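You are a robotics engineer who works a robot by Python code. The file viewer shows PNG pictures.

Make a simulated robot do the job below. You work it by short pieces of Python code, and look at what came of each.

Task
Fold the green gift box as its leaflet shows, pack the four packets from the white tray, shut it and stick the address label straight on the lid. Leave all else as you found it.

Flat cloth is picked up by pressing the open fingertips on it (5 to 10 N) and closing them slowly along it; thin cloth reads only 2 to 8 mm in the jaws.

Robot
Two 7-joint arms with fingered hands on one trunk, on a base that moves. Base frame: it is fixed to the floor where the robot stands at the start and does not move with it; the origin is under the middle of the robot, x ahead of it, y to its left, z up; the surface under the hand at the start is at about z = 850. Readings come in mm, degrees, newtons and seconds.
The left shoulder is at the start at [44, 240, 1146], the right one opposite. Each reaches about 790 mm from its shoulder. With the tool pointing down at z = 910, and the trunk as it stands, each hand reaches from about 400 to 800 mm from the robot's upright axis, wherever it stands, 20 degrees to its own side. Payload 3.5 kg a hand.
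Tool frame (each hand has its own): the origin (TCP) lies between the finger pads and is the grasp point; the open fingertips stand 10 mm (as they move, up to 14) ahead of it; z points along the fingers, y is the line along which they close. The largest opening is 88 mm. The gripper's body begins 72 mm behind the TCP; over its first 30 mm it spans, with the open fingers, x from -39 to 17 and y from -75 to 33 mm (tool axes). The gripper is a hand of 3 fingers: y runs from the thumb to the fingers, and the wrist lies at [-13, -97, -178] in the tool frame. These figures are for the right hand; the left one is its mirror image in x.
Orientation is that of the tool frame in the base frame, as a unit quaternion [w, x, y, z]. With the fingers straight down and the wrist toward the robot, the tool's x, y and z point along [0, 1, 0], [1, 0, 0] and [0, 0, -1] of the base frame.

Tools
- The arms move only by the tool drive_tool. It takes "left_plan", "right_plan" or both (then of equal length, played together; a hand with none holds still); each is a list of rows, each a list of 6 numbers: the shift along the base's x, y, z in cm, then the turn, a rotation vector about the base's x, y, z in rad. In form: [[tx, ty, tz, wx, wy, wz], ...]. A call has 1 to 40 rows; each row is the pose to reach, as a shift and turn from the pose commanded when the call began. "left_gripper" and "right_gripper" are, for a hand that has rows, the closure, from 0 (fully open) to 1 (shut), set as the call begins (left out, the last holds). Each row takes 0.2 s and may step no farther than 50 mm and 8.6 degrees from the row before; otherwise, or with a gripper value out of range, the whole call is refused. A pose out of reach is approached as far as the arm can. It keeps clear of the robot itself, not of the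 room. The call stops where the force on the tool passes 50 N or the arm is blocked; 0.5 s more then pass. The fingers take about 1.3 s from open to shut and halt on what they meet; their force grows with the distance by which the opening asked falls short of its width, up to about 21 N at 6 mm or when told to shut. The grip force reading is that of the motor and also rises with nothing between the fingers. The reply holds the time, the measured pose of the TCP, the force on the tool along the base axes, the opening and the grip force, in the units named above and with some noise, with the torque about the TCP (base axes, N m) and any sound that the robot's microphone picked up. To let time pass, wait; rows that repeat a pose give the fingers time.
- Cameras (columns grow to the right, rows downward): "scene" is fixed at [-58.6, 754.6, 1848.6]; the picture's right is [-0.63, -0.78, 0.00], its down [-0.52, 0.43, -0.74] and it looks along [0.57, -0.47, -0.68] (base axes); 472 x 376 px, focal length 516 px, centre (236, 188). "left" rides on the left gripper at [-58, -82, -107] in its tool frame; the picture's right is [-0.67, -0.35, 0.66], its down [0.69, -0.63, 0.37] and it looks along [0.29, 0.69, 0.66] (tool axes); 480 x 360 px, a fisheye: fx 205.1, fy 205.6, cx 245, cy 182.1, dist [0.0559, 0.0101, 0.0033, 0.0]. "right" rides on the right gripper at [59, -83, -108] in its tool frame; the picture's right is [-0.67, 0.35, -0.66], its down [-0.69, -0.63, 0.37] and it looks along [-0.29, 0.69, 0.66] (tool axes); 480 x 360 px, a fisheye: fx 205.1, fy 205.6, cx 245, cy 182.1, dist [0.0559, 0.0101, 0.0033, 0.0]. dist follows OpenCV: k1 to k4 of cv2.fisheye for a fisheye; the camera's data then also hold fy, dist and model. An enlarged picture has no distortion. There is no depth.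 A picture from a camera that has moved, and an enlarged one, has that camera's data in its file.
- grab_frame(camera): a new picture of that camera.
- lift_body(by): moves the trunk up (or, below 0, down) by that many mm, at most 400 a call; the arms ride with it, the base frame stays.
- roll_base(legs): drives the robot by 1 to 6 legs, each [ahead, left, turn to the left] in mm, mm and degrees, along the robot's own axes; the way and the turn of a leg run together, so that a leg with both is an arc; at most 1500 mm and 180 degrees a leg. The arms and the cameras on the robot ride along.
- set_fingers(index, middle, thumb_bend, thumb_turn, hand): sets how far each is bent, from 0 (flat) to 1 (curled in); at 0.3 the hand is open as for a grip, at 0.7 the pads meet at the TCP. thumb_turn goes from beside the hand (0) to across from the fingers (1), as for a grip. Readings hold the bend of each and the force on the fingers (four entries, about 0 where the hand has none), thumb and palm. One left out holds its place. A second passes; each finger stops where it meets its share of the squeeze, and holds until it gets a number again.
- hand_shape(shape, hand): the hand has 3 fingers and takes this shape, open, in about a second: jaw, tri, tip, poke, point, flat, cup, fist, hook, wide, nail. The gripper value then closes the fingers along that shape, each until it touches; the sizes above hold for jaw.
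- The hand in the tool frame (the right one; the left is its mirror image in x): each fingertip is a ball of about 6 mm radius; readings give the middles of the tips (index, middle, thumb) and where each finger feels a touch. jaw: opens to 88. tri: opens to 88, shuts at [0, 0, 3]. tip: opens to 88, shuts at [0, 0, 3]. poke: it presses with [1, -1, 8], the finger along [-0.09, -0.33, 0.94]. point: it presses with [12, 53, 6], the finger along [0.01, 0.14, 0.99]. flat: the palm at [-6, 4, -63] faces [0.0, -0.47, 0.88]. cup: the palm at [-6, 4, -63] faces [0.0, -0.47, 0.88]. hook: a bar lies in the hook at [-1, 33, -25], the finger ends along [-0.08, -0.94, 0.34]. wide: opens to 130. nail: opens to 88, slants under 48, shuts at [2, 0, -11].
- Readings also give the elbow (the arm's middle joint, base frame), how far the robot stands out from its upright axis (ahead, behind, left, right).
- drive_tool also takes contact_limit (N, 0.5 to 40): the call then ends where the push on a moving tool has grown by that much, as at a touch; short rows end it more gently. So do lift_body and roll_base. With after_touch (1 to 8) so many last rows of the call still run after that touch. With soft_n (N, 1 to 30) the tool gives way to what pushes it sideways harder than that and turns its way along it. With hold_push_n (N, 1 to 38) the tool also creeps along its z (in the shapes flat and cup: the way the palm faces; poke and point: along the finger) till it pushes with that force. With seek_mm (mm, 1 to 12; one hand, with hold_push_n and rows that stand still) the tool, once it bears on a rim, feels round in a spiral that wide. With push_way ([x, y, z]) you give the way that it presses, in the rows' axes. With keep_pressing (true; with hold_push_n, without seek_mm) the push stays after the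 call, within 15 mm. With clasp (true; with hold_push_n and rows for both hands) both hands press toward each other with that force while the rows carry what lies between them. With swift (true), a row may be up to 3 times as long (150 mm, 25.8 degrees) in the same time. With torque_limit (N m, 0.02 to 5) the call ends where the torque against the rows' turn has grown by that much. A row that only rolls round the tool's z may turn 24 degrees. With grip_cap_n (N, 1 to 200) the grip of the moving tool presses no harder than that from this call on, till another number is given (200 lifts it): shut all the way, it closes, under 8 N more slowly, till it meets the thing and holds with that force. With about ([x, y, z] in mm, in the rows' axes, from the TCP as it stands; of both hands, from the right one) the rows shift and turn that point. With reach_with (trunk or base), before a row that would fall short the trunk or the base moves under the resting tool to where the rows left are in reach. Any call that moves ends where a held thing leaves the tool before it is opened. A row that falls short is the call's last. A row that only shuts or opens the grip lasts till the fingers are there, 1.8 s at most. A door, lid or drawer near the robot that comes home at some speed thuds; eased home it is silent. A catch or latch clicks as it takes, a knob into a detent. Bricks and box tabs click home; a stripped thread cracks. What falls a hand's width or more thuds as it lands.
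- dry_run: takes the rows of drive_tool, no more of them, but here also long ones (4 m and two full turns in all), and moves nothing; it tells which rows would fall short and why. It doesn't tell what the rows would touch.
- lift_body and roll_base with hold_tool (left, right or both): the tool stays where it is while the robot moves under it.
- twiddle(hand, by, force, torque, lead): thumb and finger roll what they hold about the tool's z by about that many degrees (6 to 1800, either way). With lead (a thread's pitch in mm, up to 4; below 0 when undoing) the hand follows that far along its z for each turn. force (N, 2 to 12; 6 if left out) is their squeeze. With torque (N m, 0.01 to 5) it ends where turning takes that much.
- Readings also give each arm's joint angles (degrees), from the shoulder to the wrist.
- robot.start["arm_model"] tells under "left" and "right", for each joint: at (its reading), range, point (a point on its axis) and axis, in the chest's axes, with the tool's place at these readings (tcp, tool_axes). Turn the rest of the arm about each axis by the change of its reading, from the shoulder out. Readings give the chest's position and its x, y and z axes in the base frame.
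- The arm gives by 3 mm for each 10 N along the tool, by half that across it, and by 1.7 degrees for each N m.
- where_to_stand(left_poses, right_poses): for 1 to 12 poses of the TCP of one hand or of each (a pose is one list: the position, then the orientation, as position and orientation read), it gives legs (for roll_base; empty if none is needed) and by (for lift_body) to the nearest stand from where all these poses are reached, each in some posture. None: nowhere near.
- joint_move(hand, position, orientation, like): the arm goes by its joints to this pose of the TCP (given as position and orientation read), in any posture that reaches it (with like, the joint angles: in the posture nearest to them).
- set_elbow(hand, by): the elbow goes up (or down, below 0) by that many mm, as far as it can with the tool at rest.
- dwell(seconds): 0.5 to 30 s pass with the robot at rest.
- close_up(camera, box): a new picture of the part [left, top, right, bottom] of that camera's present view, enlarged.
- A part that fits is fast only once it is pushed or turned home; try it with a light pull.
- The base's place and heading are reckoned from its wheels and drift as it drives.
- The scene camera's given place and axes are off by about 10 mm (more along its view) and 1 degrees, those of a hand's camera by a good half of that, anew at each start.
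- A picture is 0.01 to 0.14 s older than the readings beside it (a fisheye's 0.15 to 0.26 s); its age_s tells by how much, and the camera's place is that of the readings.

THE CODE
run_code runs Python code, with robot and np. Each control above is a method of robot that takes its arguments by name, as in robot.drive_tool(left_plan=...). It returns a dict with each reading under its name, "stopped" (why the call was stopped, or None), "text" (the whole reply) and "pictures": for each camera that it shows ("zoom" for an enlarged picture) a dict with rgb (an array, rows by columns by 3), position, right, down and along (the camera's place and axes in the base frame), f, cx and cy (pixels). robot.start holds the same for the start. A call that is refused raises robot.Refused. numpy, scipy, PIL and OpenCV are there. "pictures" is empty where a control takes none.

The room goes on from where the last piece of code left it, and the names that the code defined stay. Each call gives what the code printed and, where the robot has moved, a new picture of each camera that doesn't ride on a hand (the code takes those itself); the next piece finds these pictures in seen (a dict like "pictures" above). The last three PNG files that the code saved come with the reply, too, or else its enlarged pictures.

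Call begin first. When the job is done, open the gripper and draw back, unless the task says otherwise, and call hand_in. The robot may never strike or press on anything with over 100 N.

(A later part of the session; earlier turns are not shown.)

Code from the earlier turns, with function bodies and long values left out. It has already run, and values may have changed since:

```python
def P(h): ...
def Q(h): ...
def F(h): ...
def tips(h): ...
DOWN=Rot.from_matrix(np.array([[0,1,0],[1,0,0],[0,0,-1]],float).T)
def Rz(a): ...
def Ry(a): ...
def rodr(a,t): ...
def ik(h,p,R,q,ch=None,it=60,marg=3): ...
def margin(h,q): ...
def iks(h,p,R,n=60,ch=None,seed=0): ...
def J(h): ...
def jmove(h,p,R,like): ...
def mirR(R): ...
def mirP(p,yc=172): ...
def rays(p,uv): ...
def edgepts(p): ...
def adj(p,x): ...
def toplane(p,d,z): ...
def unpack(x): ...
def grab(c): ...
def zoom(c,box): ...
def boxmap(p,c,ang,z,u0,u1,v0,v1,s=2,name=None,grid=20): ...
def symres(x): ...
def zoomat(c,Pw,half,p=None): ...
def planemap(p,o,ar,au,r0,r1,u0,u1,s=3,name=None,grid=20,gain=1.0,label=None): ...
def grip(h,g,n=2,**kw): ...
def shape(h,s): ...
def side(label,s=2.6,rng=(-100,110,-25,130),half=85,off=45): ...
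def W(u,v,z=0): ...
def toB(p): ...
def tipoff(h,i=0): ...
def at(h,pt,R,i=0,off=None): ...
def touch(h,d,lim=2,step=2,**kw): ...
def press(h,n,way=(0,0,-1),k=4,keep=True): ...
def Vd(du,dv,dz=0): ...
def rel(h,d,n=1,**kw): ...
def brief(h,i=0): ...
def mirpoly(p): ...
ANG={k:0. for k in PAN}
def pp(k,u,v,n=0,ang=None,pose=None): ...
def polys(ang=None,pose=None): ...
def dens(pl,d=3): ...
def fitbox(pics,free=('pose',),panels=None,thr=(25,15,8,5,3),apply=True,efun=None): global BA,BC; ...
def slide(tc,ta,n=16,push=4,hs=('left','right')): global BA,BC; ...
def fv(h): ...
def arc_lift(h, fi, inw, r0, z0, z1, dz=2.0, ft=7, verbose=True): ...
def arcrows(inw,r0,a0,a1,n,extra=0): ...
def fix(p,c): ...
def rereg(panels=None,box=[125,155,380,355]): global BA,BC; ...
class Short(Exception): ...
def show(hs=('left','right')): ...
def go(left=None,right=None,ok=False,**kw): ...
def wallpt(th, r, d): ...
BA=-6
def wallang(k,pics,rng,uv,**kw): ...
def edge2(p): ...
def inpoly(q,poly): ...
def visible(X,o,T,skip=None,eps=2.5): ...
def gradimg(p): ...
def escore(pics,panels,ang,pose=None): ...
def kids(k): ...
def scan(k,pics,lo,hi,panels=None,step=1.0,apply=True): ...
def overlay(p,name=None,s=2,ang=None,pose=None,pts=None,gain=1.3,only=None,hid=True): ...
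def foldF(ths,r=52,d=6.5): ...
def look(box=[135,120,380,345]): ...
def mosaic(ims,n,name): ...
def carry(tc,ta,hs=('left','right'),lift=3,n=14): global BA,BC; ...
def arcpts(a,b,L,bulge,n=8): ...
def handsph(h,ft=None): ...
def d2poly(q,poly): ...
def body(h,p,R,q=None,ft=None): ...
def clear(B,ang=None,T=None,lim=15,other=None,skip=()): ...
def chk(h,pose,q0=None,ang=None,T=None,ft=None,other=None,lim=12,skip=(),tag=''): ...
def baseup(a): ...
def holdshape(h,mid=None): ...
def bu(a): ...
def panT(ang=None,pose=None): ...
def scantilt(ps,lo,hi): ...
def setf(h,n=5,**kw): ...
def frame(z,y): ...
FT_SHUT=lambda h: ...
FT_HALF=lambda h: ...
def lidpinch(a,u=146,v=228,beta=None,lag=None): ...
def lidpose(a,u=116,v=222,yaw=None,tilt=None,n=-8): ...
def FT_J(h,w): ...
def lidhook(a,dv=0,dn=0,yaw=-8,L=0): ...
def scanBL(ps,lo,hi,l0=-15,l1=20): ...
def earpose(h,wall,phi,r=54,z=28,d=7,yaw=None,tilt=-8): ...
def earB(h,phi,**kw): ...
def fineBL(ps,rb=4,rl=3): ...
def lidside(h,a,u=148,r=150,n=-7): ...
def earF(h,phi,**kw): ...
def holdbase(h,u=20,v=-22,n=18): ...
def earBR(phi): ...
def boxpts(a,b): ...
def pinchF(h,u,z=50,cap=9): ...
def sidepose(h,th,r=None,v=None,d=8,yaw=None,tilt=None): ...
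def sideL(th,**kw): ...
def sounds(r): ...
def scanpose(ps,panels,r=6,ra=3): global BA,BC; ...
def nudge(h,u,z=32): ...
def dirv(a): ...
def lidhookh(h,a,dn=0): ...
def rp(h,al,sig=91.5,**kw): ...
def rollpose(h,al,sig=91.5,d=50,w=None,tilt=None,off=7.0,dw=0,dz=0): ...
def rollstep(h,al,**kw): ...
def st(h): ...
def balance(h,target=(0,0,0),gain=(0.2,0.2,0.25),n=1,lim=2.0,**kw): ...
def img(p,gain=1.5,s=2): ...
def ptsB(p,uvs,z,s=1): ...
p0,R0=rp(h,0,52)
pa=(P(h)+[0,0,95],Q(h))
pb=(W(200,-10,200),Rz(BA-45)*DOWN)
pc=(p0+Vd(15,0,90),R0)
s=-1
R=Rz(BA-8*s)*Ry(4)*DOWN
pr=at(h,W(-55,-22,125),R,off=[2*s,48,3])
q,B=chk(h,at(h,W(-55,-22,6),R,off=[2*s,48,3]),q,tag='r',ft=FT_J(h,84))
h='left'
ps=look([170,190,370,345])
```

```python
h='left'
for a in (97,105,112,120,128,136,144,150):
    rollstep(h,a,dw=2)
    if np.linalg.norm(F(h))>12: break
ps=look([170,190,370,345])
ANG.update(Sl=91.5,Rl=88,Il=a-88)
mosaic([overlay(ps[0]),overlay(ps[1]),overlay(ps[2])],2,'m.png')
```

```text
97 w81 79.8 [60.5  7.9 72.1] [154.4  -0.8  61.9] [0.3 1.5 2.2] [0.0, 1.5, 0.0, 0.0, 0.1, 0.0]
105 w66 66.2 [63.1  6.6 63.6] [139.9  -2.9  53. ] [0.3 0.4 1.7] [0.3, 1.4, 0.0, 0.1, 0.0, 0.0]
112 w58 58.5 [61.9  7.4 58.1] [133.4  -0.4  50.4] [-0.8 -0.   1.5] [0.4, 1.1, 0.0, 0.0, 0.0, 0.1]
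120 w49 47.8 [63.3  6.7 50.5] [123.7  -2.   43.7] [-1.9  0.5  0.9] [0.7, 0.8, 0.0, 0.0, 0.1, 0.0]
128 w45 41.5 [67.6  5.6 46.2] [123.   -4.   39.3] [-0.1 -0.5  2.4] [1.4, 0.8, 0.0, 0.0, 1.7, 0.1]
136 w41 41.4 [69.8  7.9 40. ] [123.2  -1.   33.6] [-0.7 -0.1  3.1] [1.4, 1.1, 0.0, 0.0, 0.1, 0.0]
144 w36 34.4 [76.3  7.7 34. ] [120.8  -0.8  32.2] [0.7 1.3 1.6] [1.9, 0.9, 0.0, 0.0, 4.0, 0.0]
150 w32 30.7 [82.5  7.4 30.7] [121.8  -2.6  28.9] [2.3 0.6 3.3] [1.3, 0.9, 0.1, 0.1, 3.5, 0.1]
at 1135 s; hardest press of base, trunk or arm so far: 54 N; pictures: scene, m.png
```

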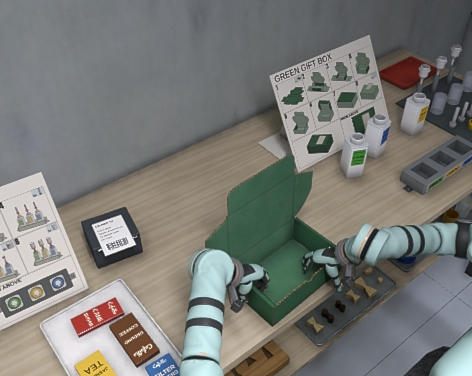

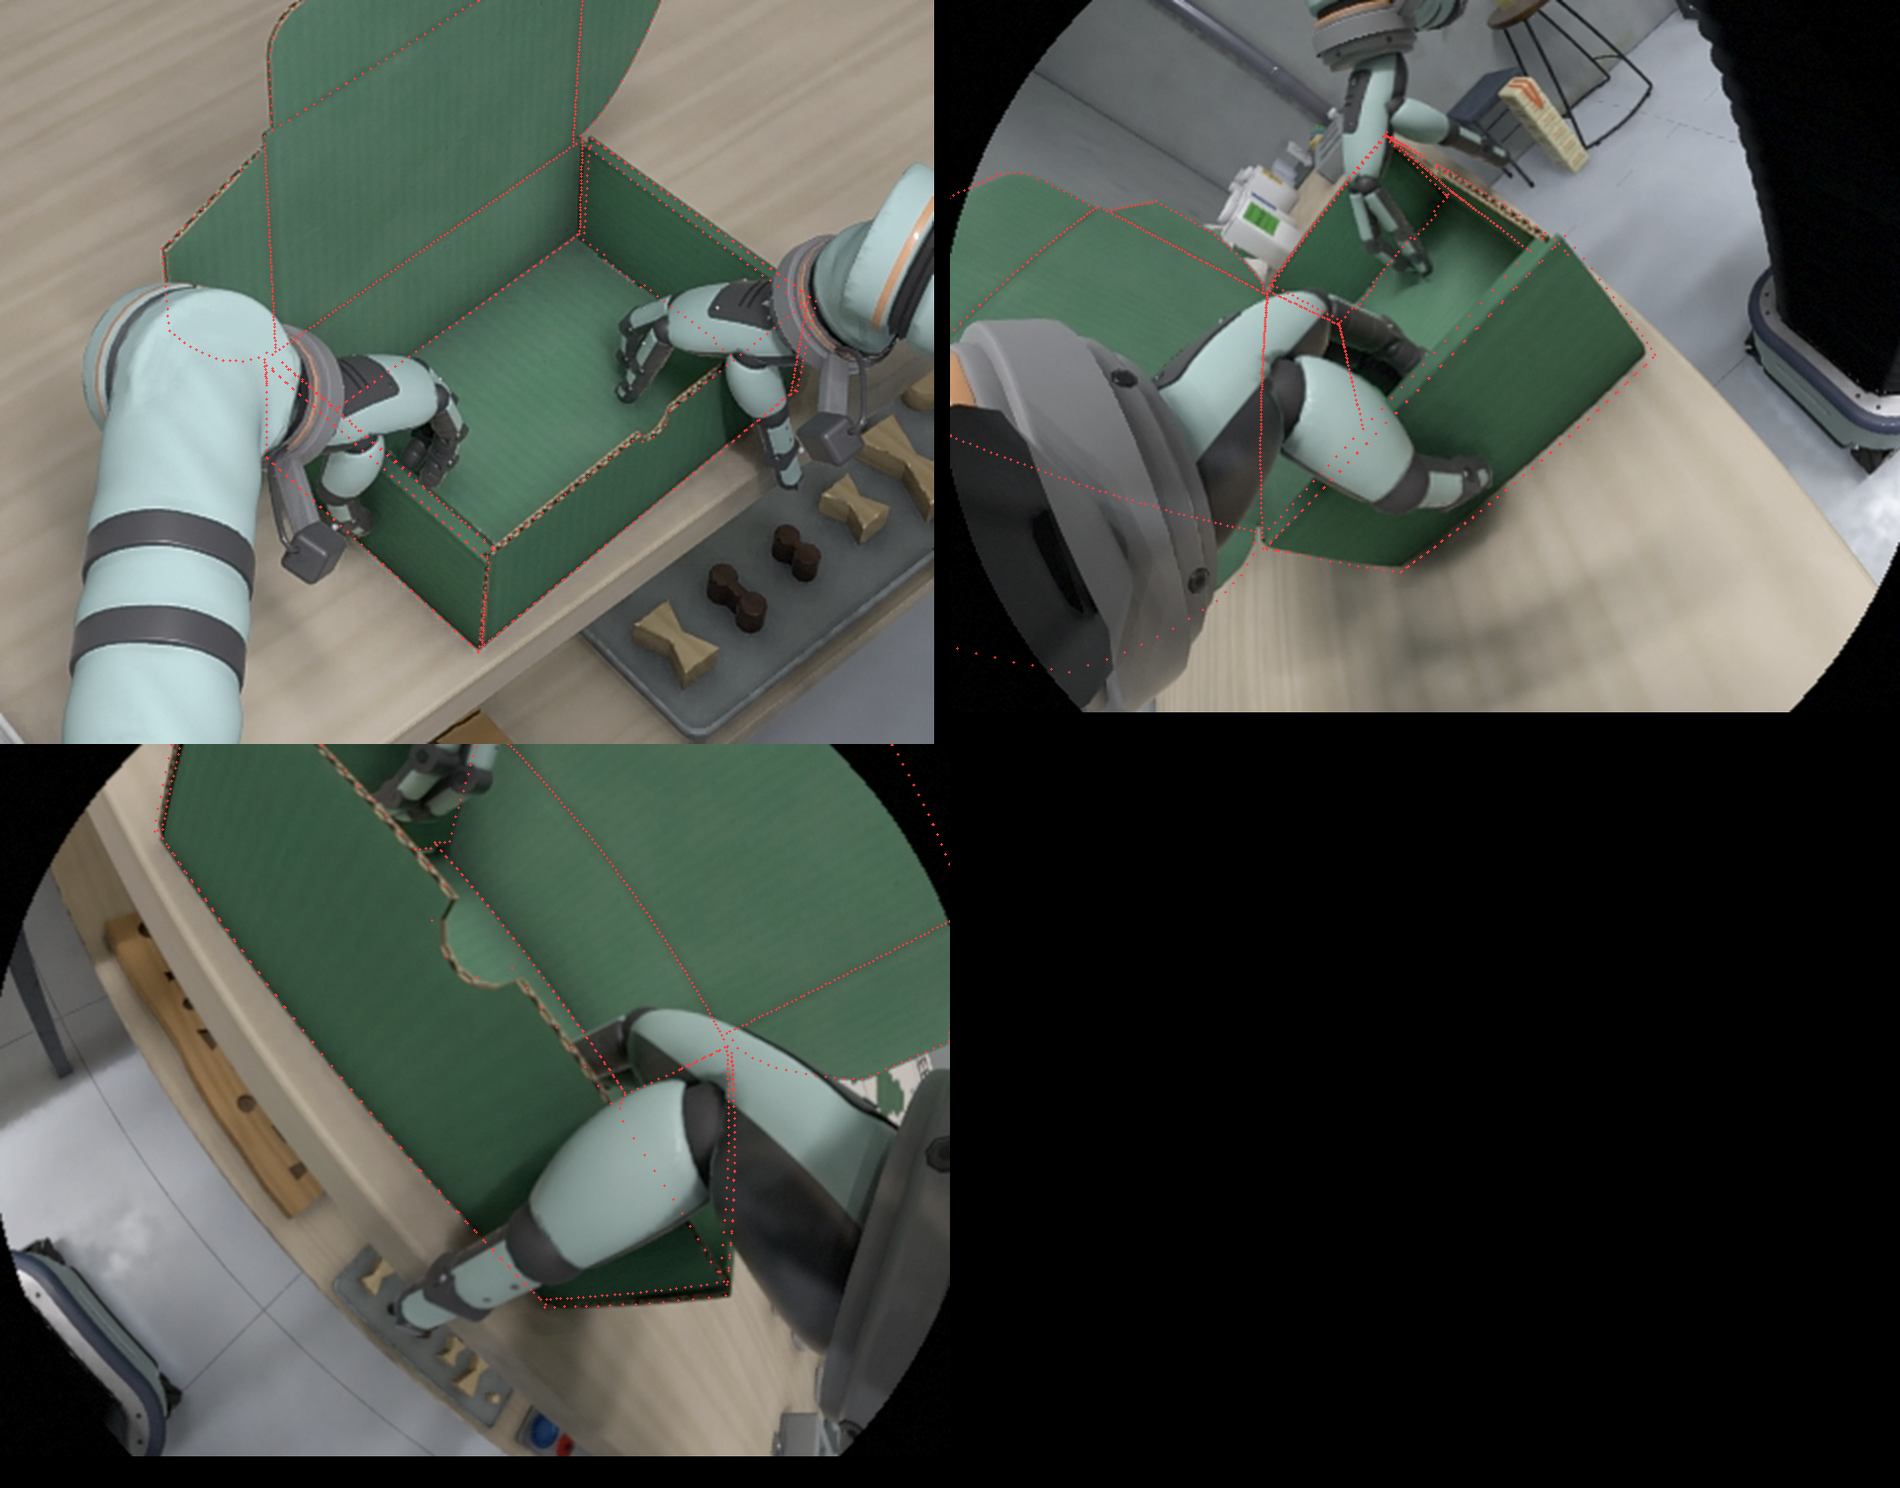

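```python
h='left'
for a in (156,162):
    rollstep(h,a,dw=3)
for w in (19,15,11):
    rel(h,Vd(2,0,0),2,left_gripper=1-w/88); grip(h,1-w/88,n=2); st(h)
    balance(h,target=(0,0,-1))
r=grip(h,1,n=6); st(h)
balance(h,target=(0,0,-2),n=2)
```

```text
156 w26 25.0 [88.2  7.  28.3] [122.2  -2.1  28.1] [ 0.7 -0.2  1.3] [1.8, 0.6, 0.1, 0.0, 3.4, 0.0]
162 w22 25.0 [89.8  7.5 27.6] [122.2  -2.1  27.5] [-0.6 -0.5  4.6] [4.7, 2.5, 0.1, 0.0, 5.4, 0.0]
26.4 [89.   7.1 27.6] [121.1  -1.4  27.4] [-4.8 -1.5  4.7] [6.8, 3.1, 0.1, 0.1, 4.2, 0.1] 9.5
26.4 [89.9  7.4 28.7] [121.1  -1.3  27.5] [-4.3 -1.1  2.8] [5.8, 2.5, 0.1, 0.1, 4.4, 0.0] 8.8
25.0 [88.3  7.1 28. ] [121.1  -3.   25.6] [-6.7 -0.5  1.4] [6.4, 2.9, 0.0, 0.1, 3.5, 0.1] 9.2
24.3 [89.5  7.8 28.2] [120.7  -3.   25.6] [-4.  -1.9  2.4] [5.0, 3.1, 0.1, 0.1, 3.9, 0.1] 8.8
24.0 [91.1  7.8 27.1] [122.2  -3.1  26. ] [-7.1  0.2  1.6] [6.1, 4.0, 0.0, 0.0, 3.3, 0.1] 8.9
23.9 [90.7  7.9 27.1] [121.8  -3.   26. ] [-4.6 -1.   1.3] [5.2, 3.3, 0.0, 0.0, 3.9, 0.0] 9.5
23.6 [90.4  7.2 28.8] [122.   -2.5  27. ] [-4.  -1.3  2. ] [5.1, 3.6, 0.1, 0.0, 4.3, 0.1] 8.6
23.7 [90.1  7.  29. ] [121.7  -2.7  27.4] [-3.4  0.4  0.4] [4.7, 2.6, 0.0, 0.1, 4.5, 0.1] 8.7
24.0 [89.6  8.5 28.4] [121.1  -1.3  26.8] [-3.9  0.6  0.5] [4.9, 2.5, 0.0, 0.0, 3.4, 0.0] 9.3
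at 1146 s; hardest press of base, trunk or arm so far: 54 N; pictures: scene
```

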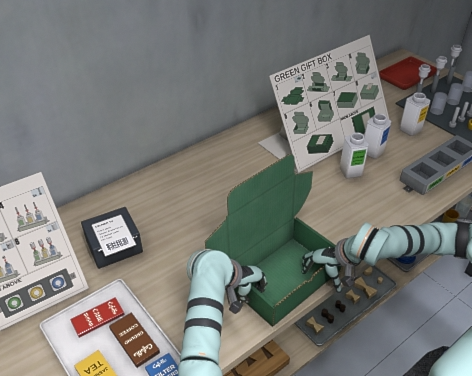

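```python
h='left'
r=grip(h,1,n=6,grip_cap_n=200); st(h)
balance(h,target=(0,0,-2),n=5)
```

```text
20.6 [93.5  8.2 29. ] [120.1  -1.3  27.1] [-0.8  1.1  0.2] [10.5, 5.6, 0.0, 0.0, 15.3, 0.0] 20.6
18.5 [94.2  7.8 30. ] [120.1  -1.4  29. ] [-0.1  0.5 -0.3] [9.6, 5.3, 0.0, 0.0, 15.3, 0.0] 21.4
16.4 [96.6  8.9 29.9] [121.2  -1.8  29.9] [ 2.1 -0.  -0.6] [8.6, 4.5, 0.1, 0.0, 15.4, 0.0] 20.4
16.1 [98.2  7.8 30.7] [119.8  -2.6  29.6] [1.4 0.9 0.5] [8.5, 4.4, 0.0, 0.0, 14.9, 0.0] 21.5
14.1 [98.5  7.6 30.9] [119.9  -2.5  29.7] [1.6 0.9 0.7] [9.4, 4.3, 0.1, 0.0, 15.8, 0.0] 20.4
13.2 [99.9  6.9 32. ] [121.   -2.6  30.4] [ 1.2  0.6 -0.3] [9.0, 4.2, 0.1, 0.1, 14.8, 0.1] 21.0
at 1152 s; hardest press of base, trunk or arm so far: 54 N; pictures: scene
```

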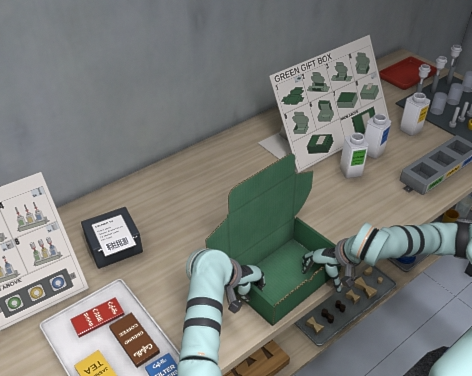

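```python
h='left'
grip(h,1-24/88,n=4); st(h)
t=[toB(a) for a in tips(h)]
r=touch(h,Vd(1,0,12-t[1][2]),2.5); st(h)
r=grip(h,1,n=8); st(h)
balance(h,target=(0,0,-1),n=2)
balance(h,target=(0,0,5),n=3)
balance(h,target=(0,0,0),n=1)
r=grip(h,1-30/88,n=4); st(h)
```

```text
24.3 [93.4  7.4 30.4] [129.4  -2.1  30.6] [ 0.2 -0.8  0.1] [0.1, 0.0, 0.0, 0.1, 0.0, 0.1] 0.1
left p [465.6 289.1 868.1] tip [93.8 -8.2 11.8] F [-0.8 -0.4  0.5] w 24.3 ff [0.0, 0.0, 0.0, 0.0, 0.1, 0.1] j [59, 46, -44, 85, 119, -82, -26] elb [243, 567, 1022]
24.3 [93.6  6.5 12.1] [129.5  -2.9  12.3] [-0.8 -0.4  0.5] [0.0, 0.0, 0.0, 0.0, 0.1, 0.1] 0.1
9.1 [104.    7.4  12.5] [120.7  -1.9  12.5] [ 3.  -1.1  0.5] [10.0, 4.2, 0.0, 0.0, 17.1, 0.1] 20.8
9.0 [104.2   7.1  12.5] [120.3  -1.6  12.3] [ 1.2  0.4 -0.3] [10.4, 4.5, 0.0, 0.0, 16.5, 0.1] 20.5
9.0 [104.2   7.1  12.6] [120.3  -1.6  12.4] [ 1.  -0.2  0.8] [10.3, 4.4, 0.1, 0.0, 16.6, 0.0] 20.8
9.0 [104.2   7.1  12.6] [120.3  -1.6  12.4] [0.9 1.  0.4] [10.4, 4.4, 0.0, 0.1, 16.4, 0.0] 21.0
9.0 [104.2   6.8  12. ] [120.8  -1.2  11.7] [ 2.2  1.3 -0.1] [10.8, 5.1, 0.1, 0.0, 17.4, 0.0] 21.2
9.1 [104.3   7.2  11.7] [120.9  -0.8  11.4] [ 1.2 -0.2  0.1] [11.2, 5.4, 0.0, 0.0, 18.1, 0.0] 21.2
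9.1 [104.5   7.1  11.6] [121.1  -0.9  11.3] [ 0.4 -1.3  2.9] [11.9, 6.1, 0.0, 0.0, 17.8, 0.0] 21.5
   > heard: click, click
30.9 [92.9  8.2 10.2] [133.6  -1.    9.2] [-0.1  1.1  0.1] [0.0, 0.0, 0.0, 0.1, 0.0, 0.0] 0.0
at 1165 s; hardest press of base, trunk or arm so far: 54 N; pictures: scene
```

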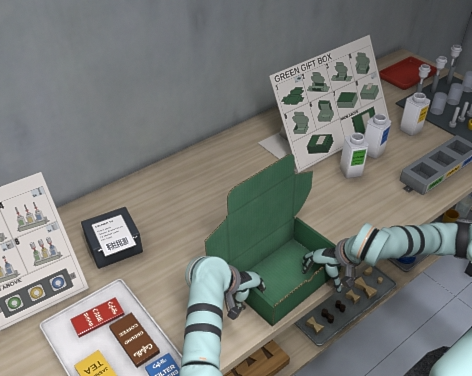

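```python
ANG.update(Sl=90,Rl=90,Il=90,eFl=90,eBl=90,eFr=90,eBr=90)
go(left=[(P('left')+[0,0,110],None)],right=[(P('right')+[0,0,130],None)],step=20)
go(left=[(P('left')+[0,40,40],None)],step=20)
ps=look([170,130,370,345])
scanpose(ps,['F','B','base','Sr','Sl','Ir','Il'],r=3,ra=1.5)
for k,lo,hi in [('F',85,97),('B',80,95),('L',-10,10),('Sl',85,95),('Sr',85,95)]: scan(k,ps,lo,hi,step=0.5)
mosaic([overlay(ps[0]),overlay(ps[1]),overlay(ps[2]),img(zoomat('right',W(110,0,10),45),1.8,1.5)],2,'m.png')
```

```text
left p [466.7 290.2 976.6] tip [ 91.4  -6.4 121.1] F [-0.1  1.  -0.3] w 30.9 ff [0.0, 0.0, 0.0, 0.1, 0.0, 0.0] j [70, 52, -43, 90, 129, -89, -16] elb [261, 576, 1083]
right p [406.6 115.8 986. ] tip [-47.4 -22.6 126.4] F [ 0.9  0.2 -0.3] w 82.3 ff [0.1, 0.1, 0.1, 0.1, 0.0, 0.1] j [71, 37, -43, 119, 98, -134, 115] elb [282, -170, 1048]
left p [ 467.1  331.6 1016.1] tip [132.7  -4.4 160.6] F [ 0.1 -0.4  0.1] w 30.9 ff [0.0, 0.0, 0.0, 0.0, 0.0, 0.1] j [72, 58, -40, 88, 138, -95, -16] elb [248, 598, 1104]
pose [472.25 176.12   2.42]
F = 91.0 score 600.0 median 514.0
B = 86.0 score 890.0 median 649.0
L = 2.0 score 696.0 median 434.0
Sl = 91.0 score 538.0 median 446.0
Sr = 87.5 score 605.0 median 547.0
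at 1169 s; hardest press of base, trunk or arm so far: 54 N; pictures: scene, m.png
```

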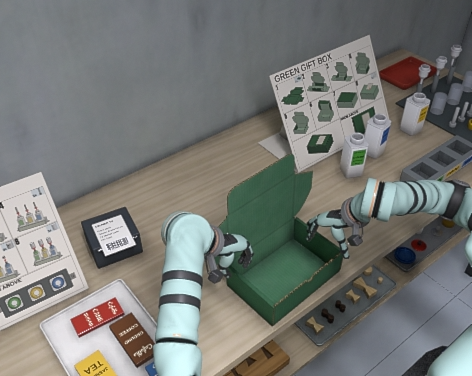

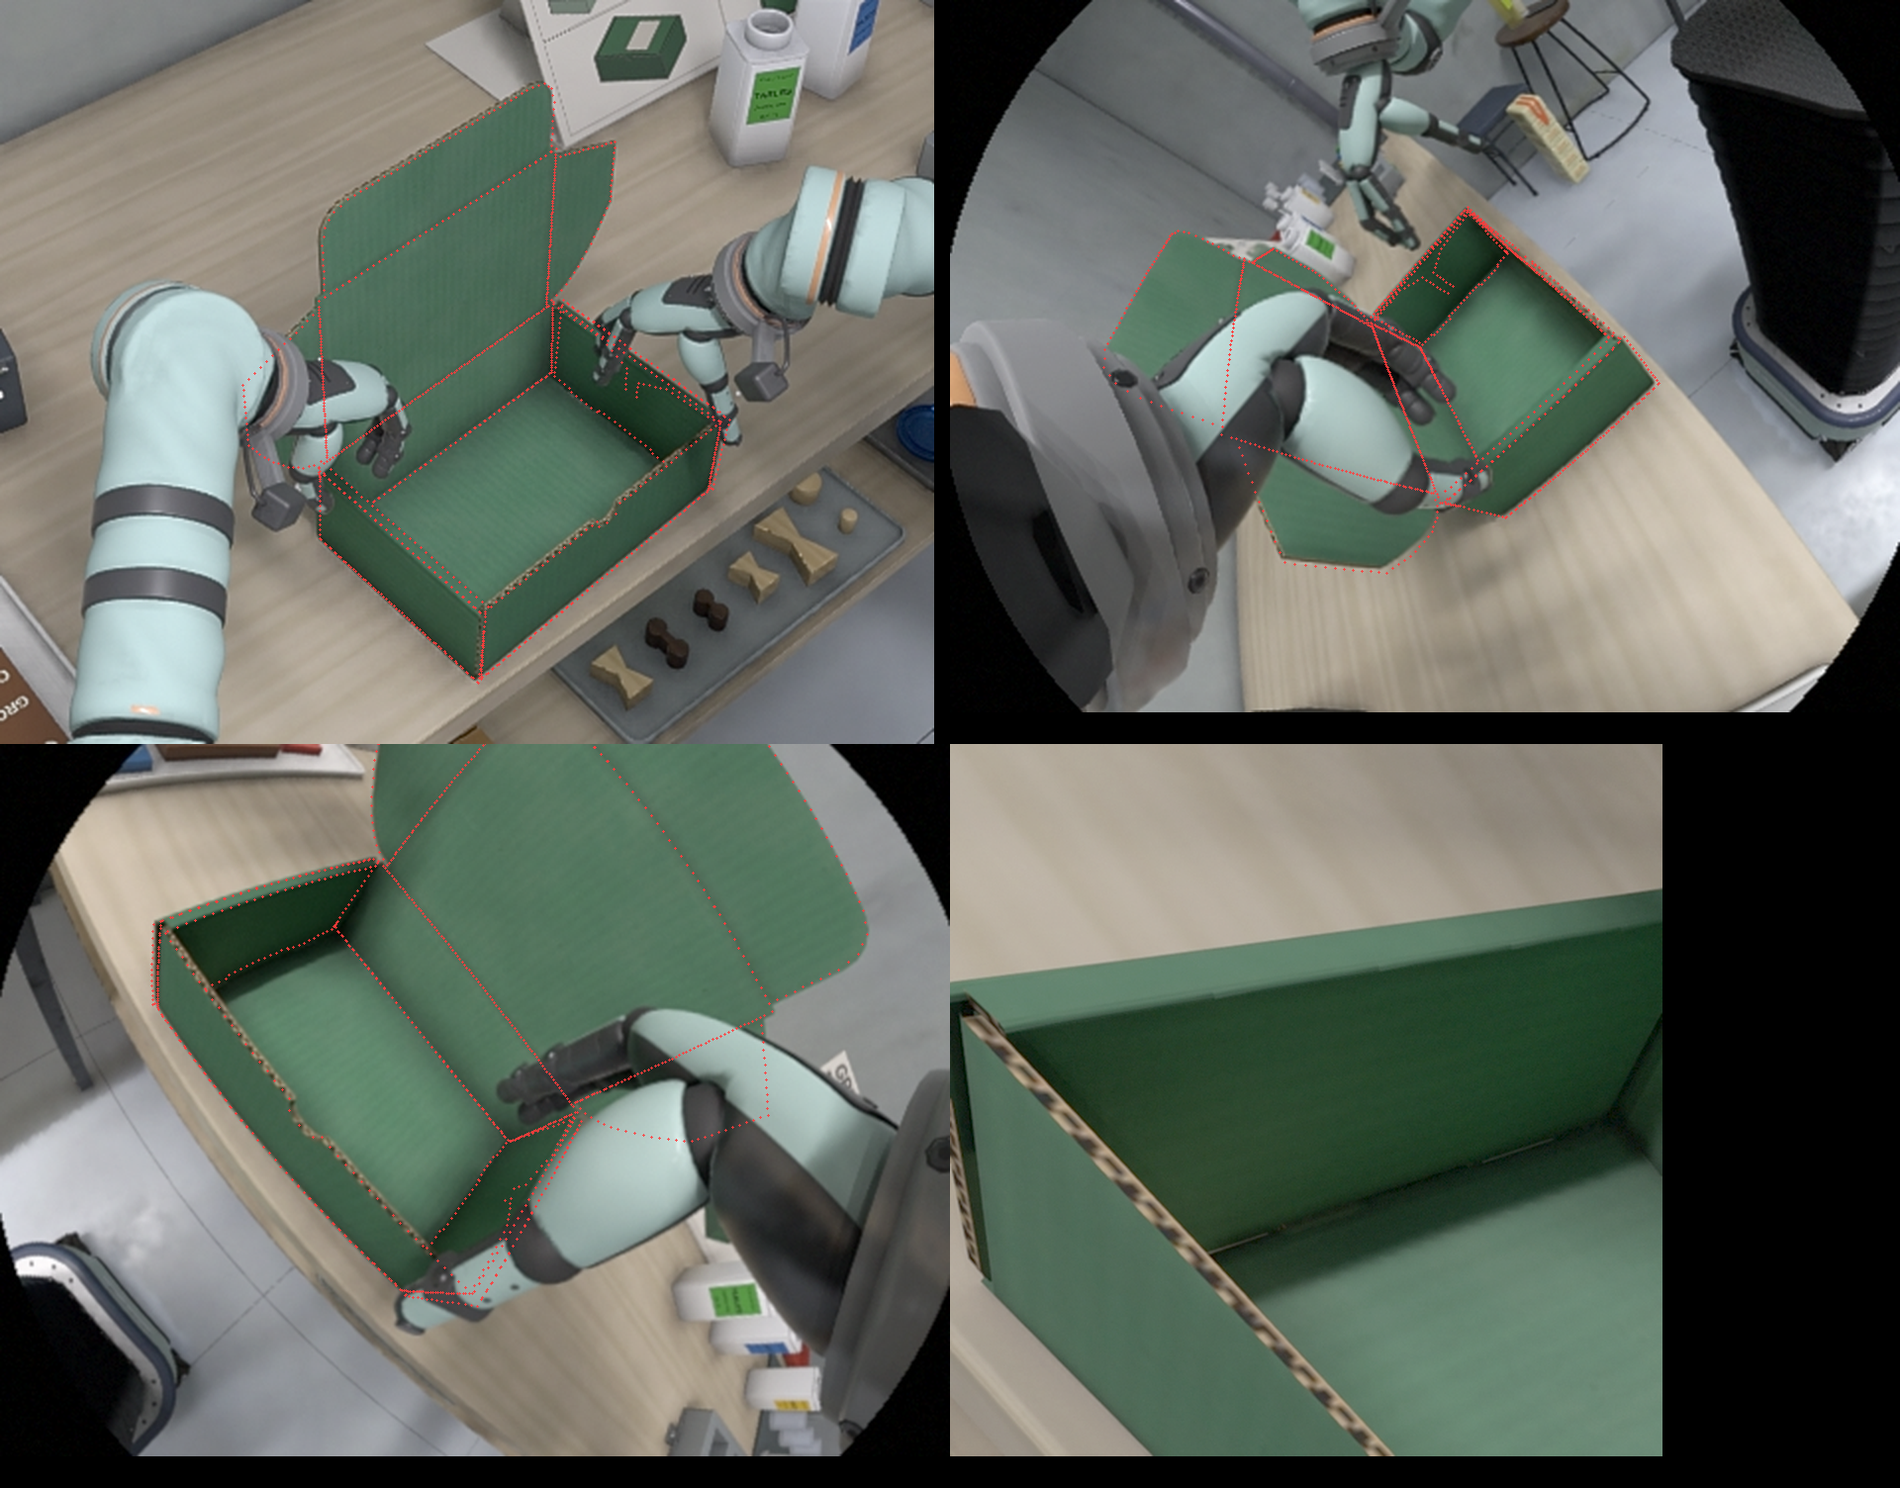

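```python
za=zoomat('right',pp('wl',135,190,0) if False else W(130,80,105),35)
zb=zoomat('scene',W(-130,80,120),25)
zc=zoom('scene',[265,35,395,170])
mosaic([overlay(za,s=1.8,only=['wl','L','B']),overlay(zb,only=['wr','L','B']),img(zc,1.1,2.4)],2,'m.png')
```

```text
at 1169 s; hardest press of base, trunk or arm so far: 54 N; pictures: m.png
```

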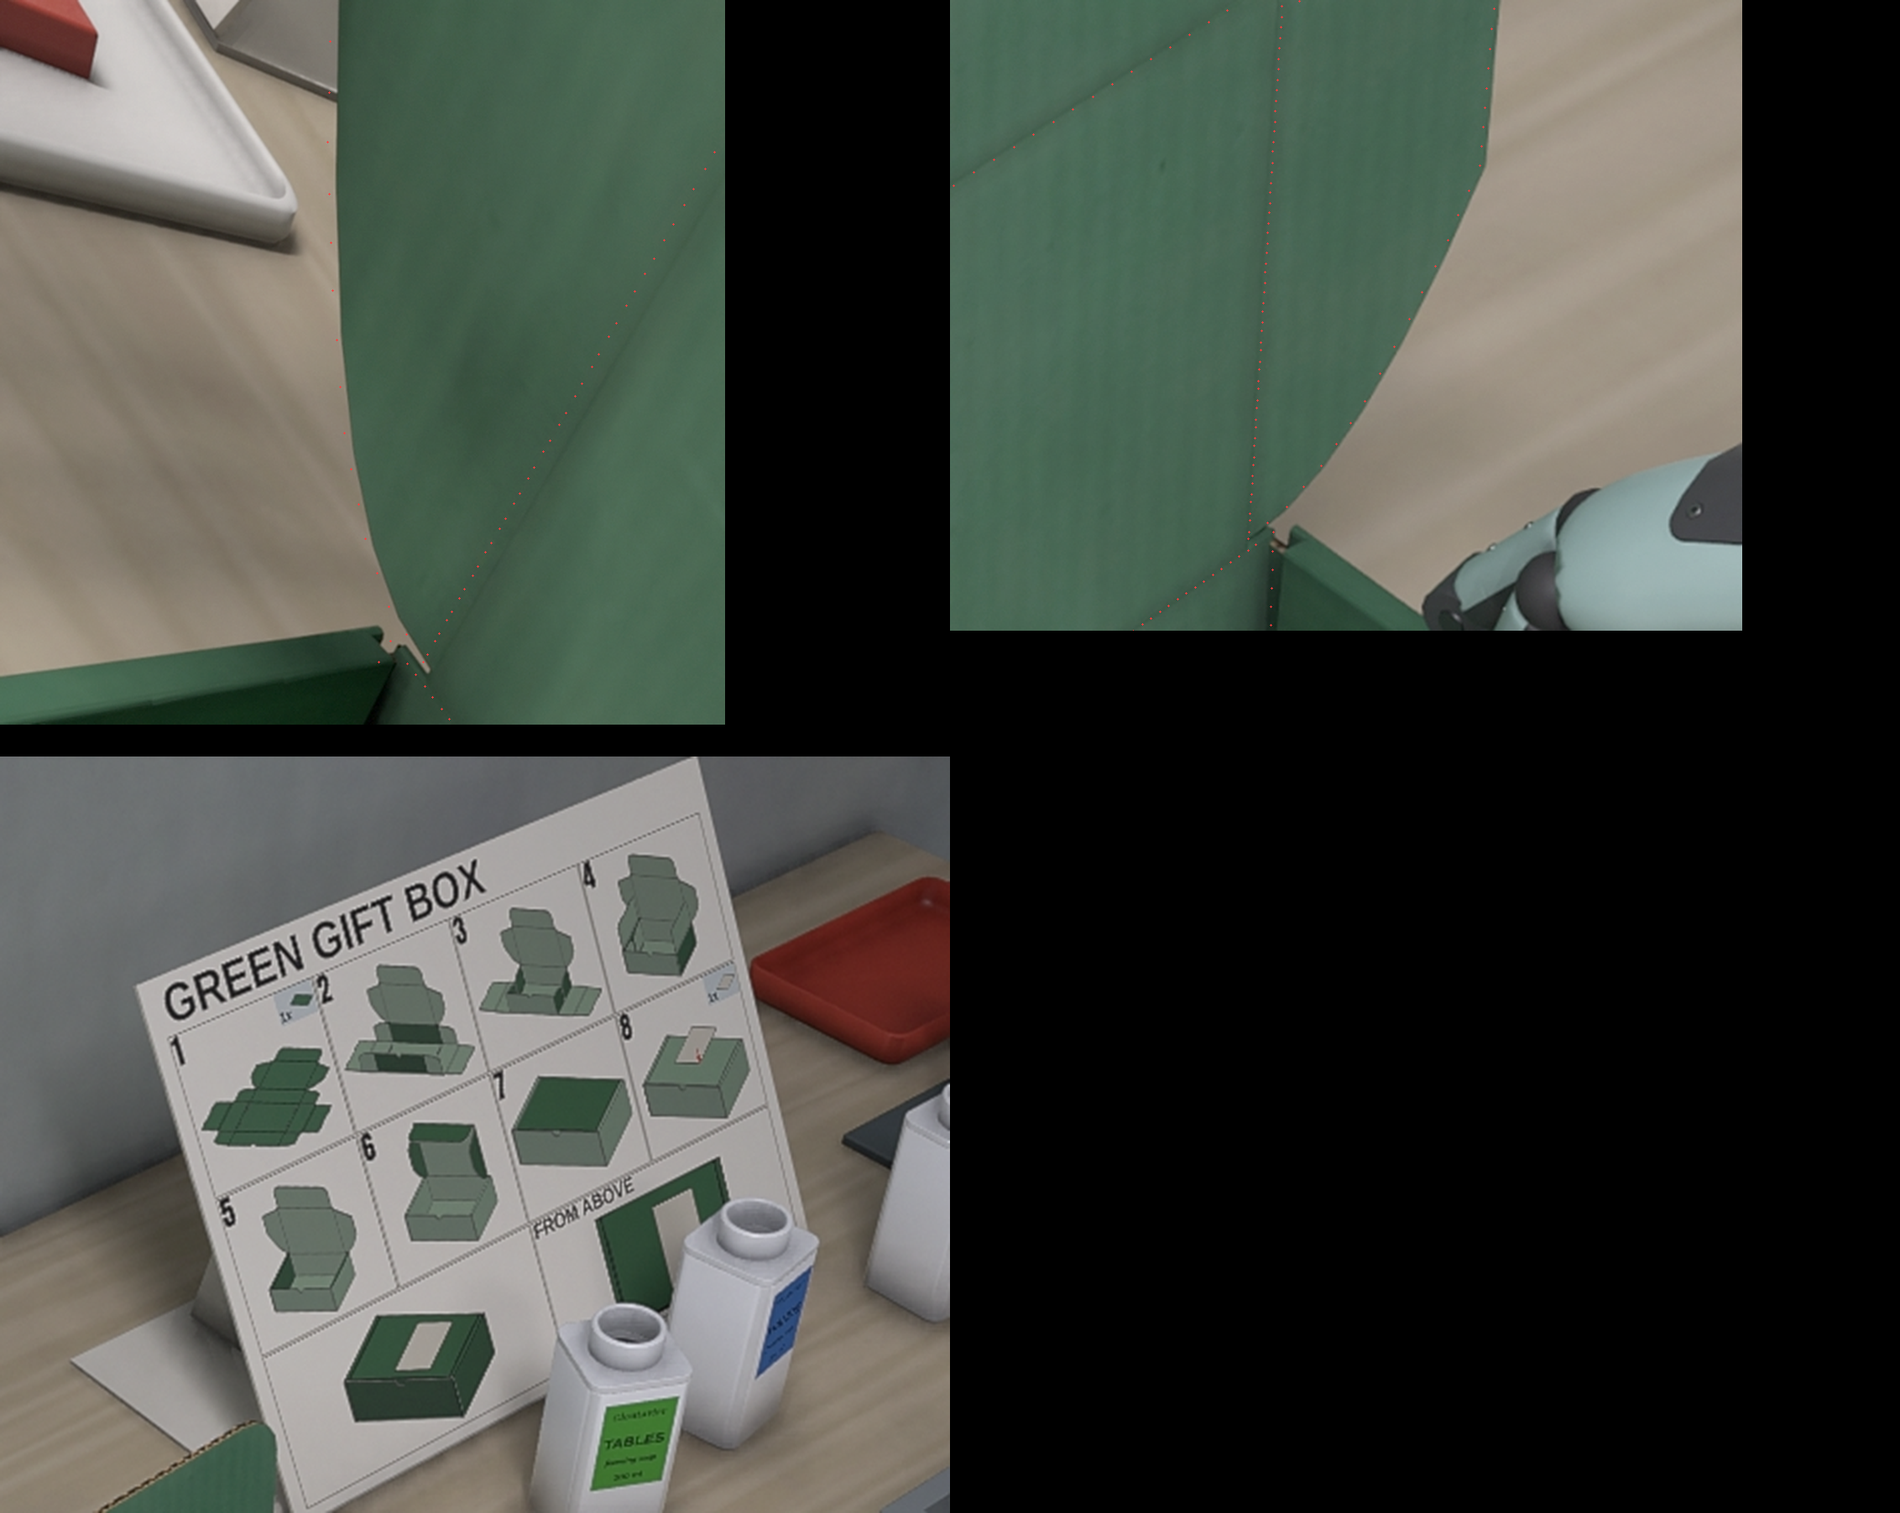

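```python
ANG.update(Sl=90,Sr=90)
def wingpose(h,du,dv,s_=68,w=60,gam=35,yaw=0):
    # fingertip at du outward of the wing crease, dv ahead(+ = toward the robot) of the upright lid plane
    s=1 if h=='left' else -1; c=toB(pp('L',s*107,148.2+s_,0,LID0))
    R=Rz(-s*yaw)*frame(Vd(-s*np.cos(np.radians(gam)),0,-np.sin(np.radians(gam))),Vd(0,1,0))
    return at(h,W(s*(107+du),c[1]-dv,c[2]),R,off=[2*s,w/2+6,3])
LID0=dict(ANG)
print(toB(pp('L',107,148.2+68)), toB(pp('L',0,297.7)))
WP=[(44,-14),(44,-5),(44,5),(44,14),(43,22),(40,30),(35,37),(29,42),(22,45),(14,46),(7,45),(0,44),(-4,43)]
h='left'; q=J(h)
Br=body('right',*at('right',W(-55,-22,6),Rz(BA+8)*Ry(4)*DOWN,off=[-2,48,3]),q=np.array([52,32,-47,116,66,-116,98.]),ft=FT_J('right',82))
for i,(du,dv) in enumerate([(110,-20)]+WP[::2]):
    th=max(0,np.degrees(np.arctan2(dv,du))+9) if i>1 else 0
    q,B=chk(h,wingpose(h,du,dv),q,ang=dict(ANG,wl=th),ft=FT_J(h,60),other=Br,tag=f'{du},{dv}')
```

```text
[107.    83.65 138.83] [ -0.    86.49 220.28]
110,-20 left [54, 75, -45, 95, 119, -33, 45] e0 elb [167, 666, 1100] 
44,-14 left [64, 73, -57, 101, 98, -26, 67] e0 elb [194, 650, 1114] indextip/wl:7 middletip/wl:7 index/wl:10
44,5 left [63, 76, -58, 106, 92, -24, 73] e0 elb [183, 658, 1121] indextip/wl:-1 middletip/wl:1 index/wl:4 middle/wl:9
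43,22 left [62, 78, -58, 110, 86, -23, 79] e0 elb [174, 665, 1125] indextip/wl:-2 middletip/wl:3 index/wl:5
35,37 left [61, 78, -57, 114, 78, -24, 87] e0 elb [169, 667, 1125] indextip/wl:-2 middletip/wl:5 index/wl:6
22,45 left [60, 77, -56, 117, 72, -27, 95] e0 elb [172, 665, 1118] indextip/wl:-3 index/wl:5 middletip/wl:5
7,45 left [60, 74, -55, 117, 68, -30, 99] e0 elb [181, 659, 1109] indextip/wl:-4 index/wl:3 middletip/wl:4 middle/wl:11
-4,43 left [61, 72, -54, 117, 67, -32, 102] e0 elb [189, 653, 1103] indextip/wl:-4 index/wl:2 middletip/wl:4 middle/wl:8
at 1169 s; hardest press of base, trunk or arm so far: 54 N; pictures: none, as the robot has not moved
```

```python
h='left'
p1=wingpose(h,125,-20)
go(left=[(W(250,0,170),Q(h)),p1],left_gripper=1-60/88)
holdbase('right',u=50)
go(left=[wingpose(h,44,-20)],step=15)
st(h)
ps=look([150,130,370,345])
mosaic([overlay(ps[0],pts=tips(h)),overlay(ps[1],pts=tips(h)),overlay(ps[2],pts=tips(h))],2,'m.png')
```

```text
left p [528.8 412.  995. ] tip [227.6 102.4 144.4] F [ 0.1  0.4 -0.2] w 57.7 ff [0.1, 0.0, 0.1, 0.1, 0.0, 0.1] j [55, 78, -47, 94, 127, -33, 38] elb [159, 668, 1110]
right p [404.7 119.5 863.3] tip [-42.2 -24.2   5.4] F [-2.  -1.5 17. ] w 81.1 ff [0.2, 17.6, 0.0, 0.1, 0.0, 0.0] j [53, 32, -48, 116, 65, -116, 98] elb [230, -168, 958]
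left p [535.4 331.3 996.7] tip [146.9 105.7 146. ] F [-0.5  0.6 -0.1] w 57.7 ff [0.1, 0.1, 0.0, 0.0, 0.0, 0.0] j [68, 72, -62, 99, 101, -25, 64] elb [199, 645, 1126]
57.7 [155.  104.2 133.7] [151.2  32.6 142. ] [-0.5  0.6 -0.1] [0.1, 0.1, 0.0, 0.0, 0.0, 0.0] 0.0
at 1182 s; hardest press of base, trunk or arm so far: 54 N; pictures: scene, m.png
```

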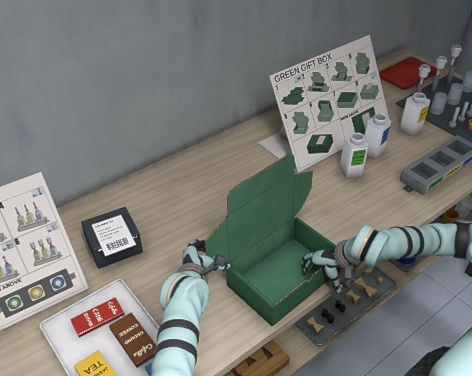

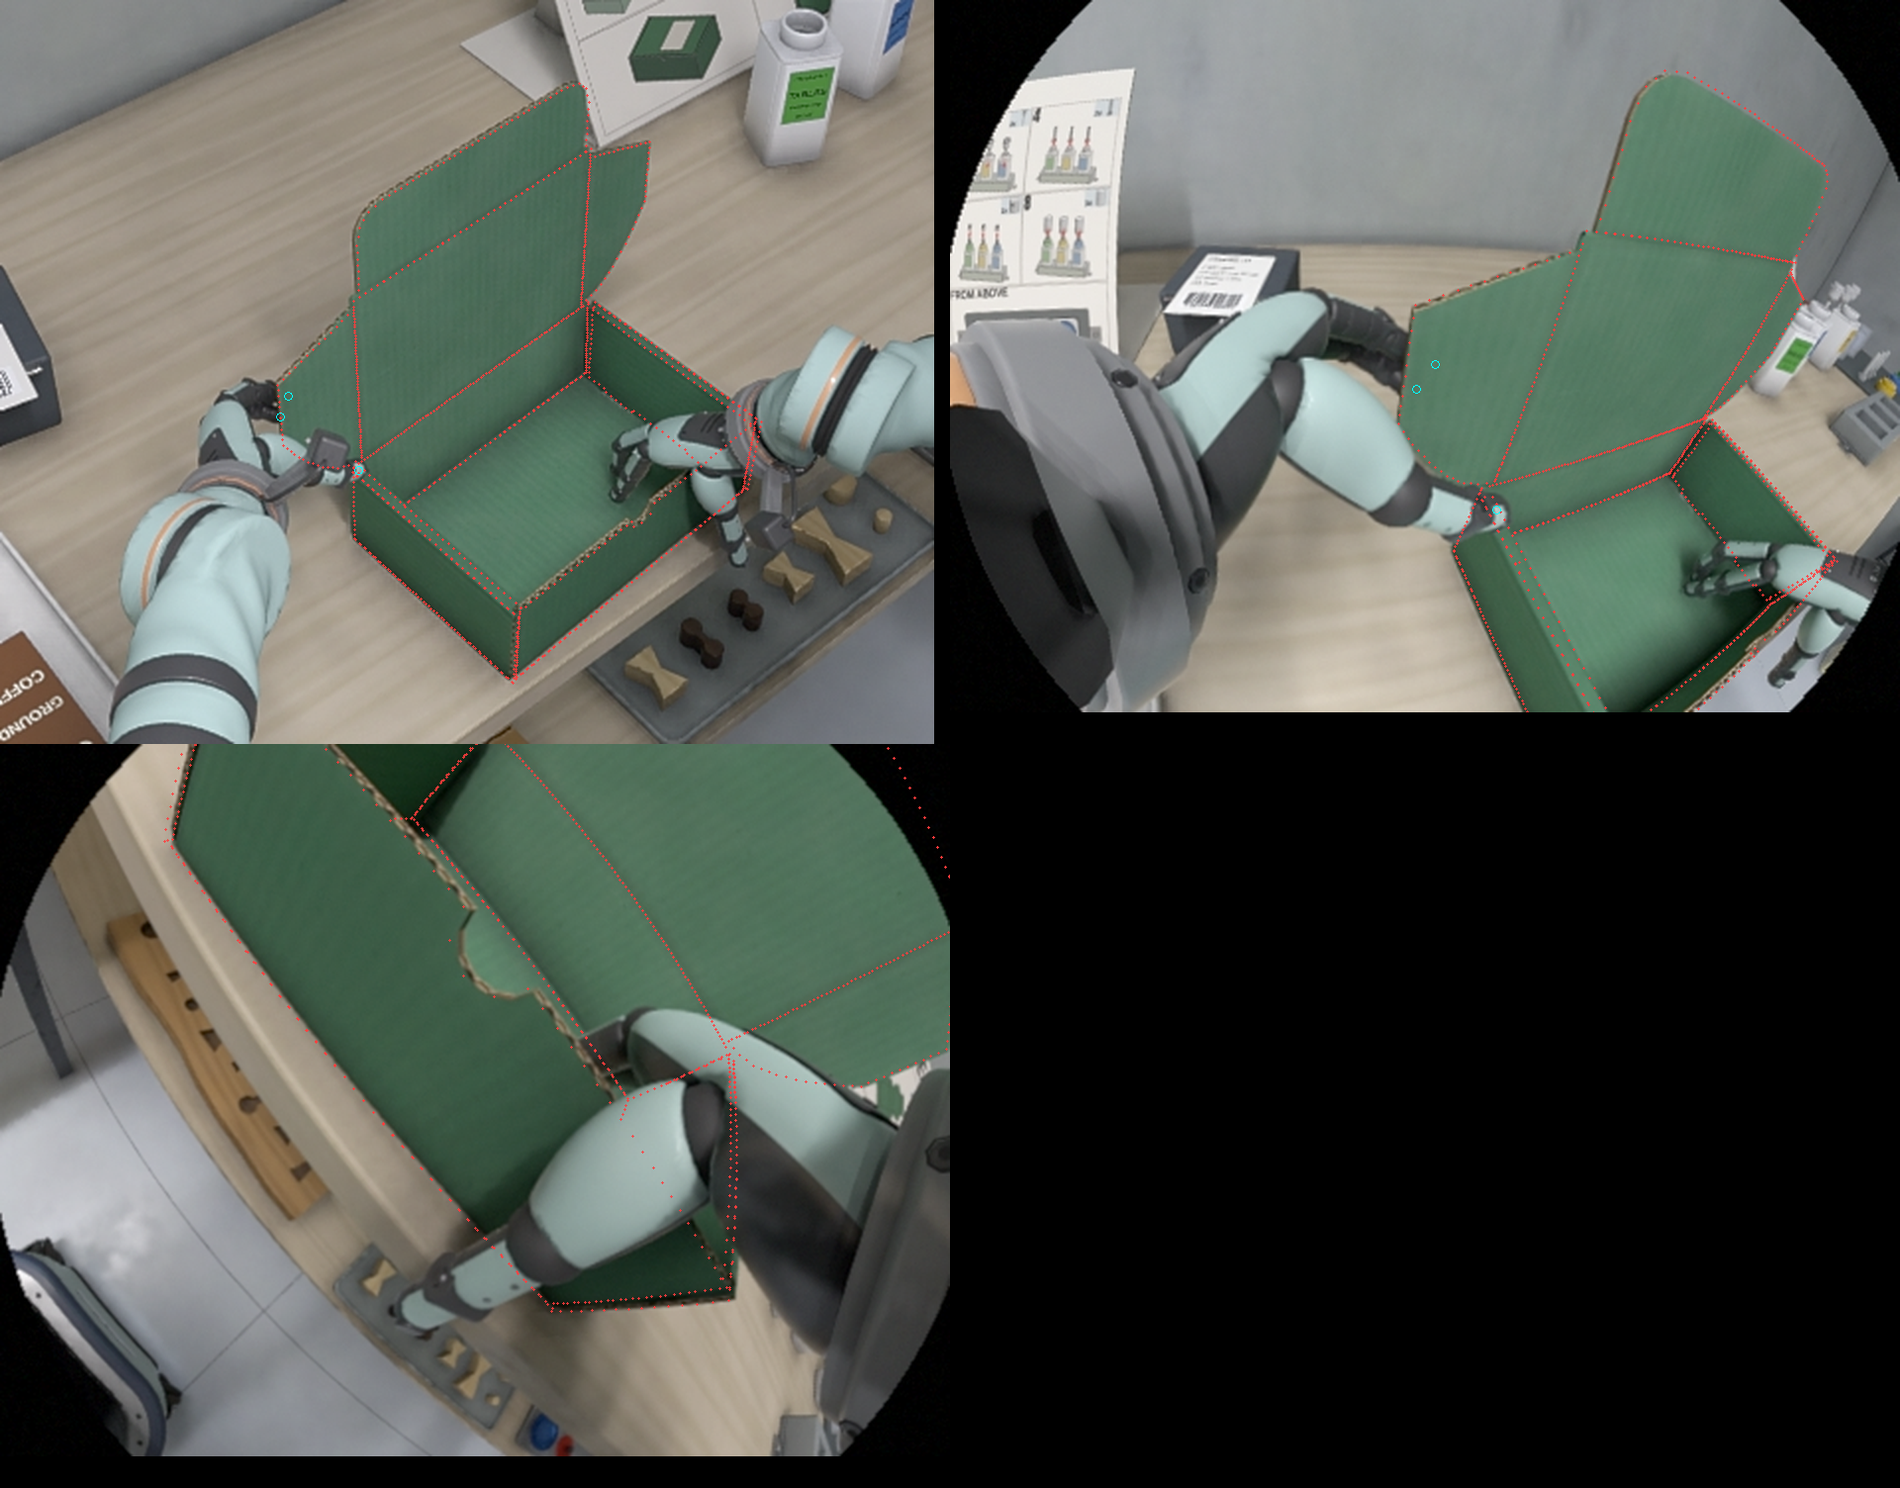

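```python
h='left'
for du,dv in WP[:6]:
    go(left=[wingpose(h,du,dv)],step=4,quiet=True); print(du,dv,end=' '); st(h)
ps=look([150,130,370,345])
def lidscan(ps,Lr=(-15,45),w=None,t=None):
    scan('L',ps,*Lr,panels=['L','T'] if t is None else ['L'])
    for k,r_ in (w or {}).items(): scan(k,ps,*r_)
    if t: scan('T',ps,*t)
lidscan(ps,w={'wl':(0,70)})
mosaic([overlay(ps[0],pts=tips(h)),overlay(ps[1],pts=tips(h))],2,'m.png')
```

```text
44 -14 57.7 [154.2  95.7 132.3] [150.3  24.1 140.4] [-0.2 -0.1  0. ] [0.0, 0.0, 0.1, 0.0, 0.0, 0.1] 0.1
44 -5 57.8 [156.7  90.1 134.3] [153.4  17.  141.4] [-0.3  0.7  0.1] [0.4, 0.2, 0.0, 0.0, 0.0, 0.0] 0.1
44 5 61.0 [154.7  78.7 132.1] [152.    4.9 139.7] [0.3 1.7 0.8] [1.1, 0.3, 0.0, 0.1, 0.0, 0.0] 0.2
44 14 59.4 [154.6  70.7 131.3] [149.8  -3.9 139.3] [ 1.   1.1 -0.9] [1.2, 0.3, 0.1, 0.0, 0.1, 0.0] 0.1
43 22 60.6 [153.   64.  131.4] [150.5  -9.7 141.5] [ 0.2  1.3 -0.6] [1.0, 1.0, 0.0, 0.0, 0.0, 0.0] 0.1
40 30 59.7 [152.2  52.3 134.3] [148.  -20.7 141.4] [ 0.5  3.2 -0.5] [1.9, 1.0, 0.0, 0.0, 0.0, 0.0] 0.0
L = 17.0 score 266.0 median 142.0
wl = 22.0 score 116.0 median 53.0
at 1188 s; hardest press of base, trunk or arm so far: 54 N; pictures: scene, m.png
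```

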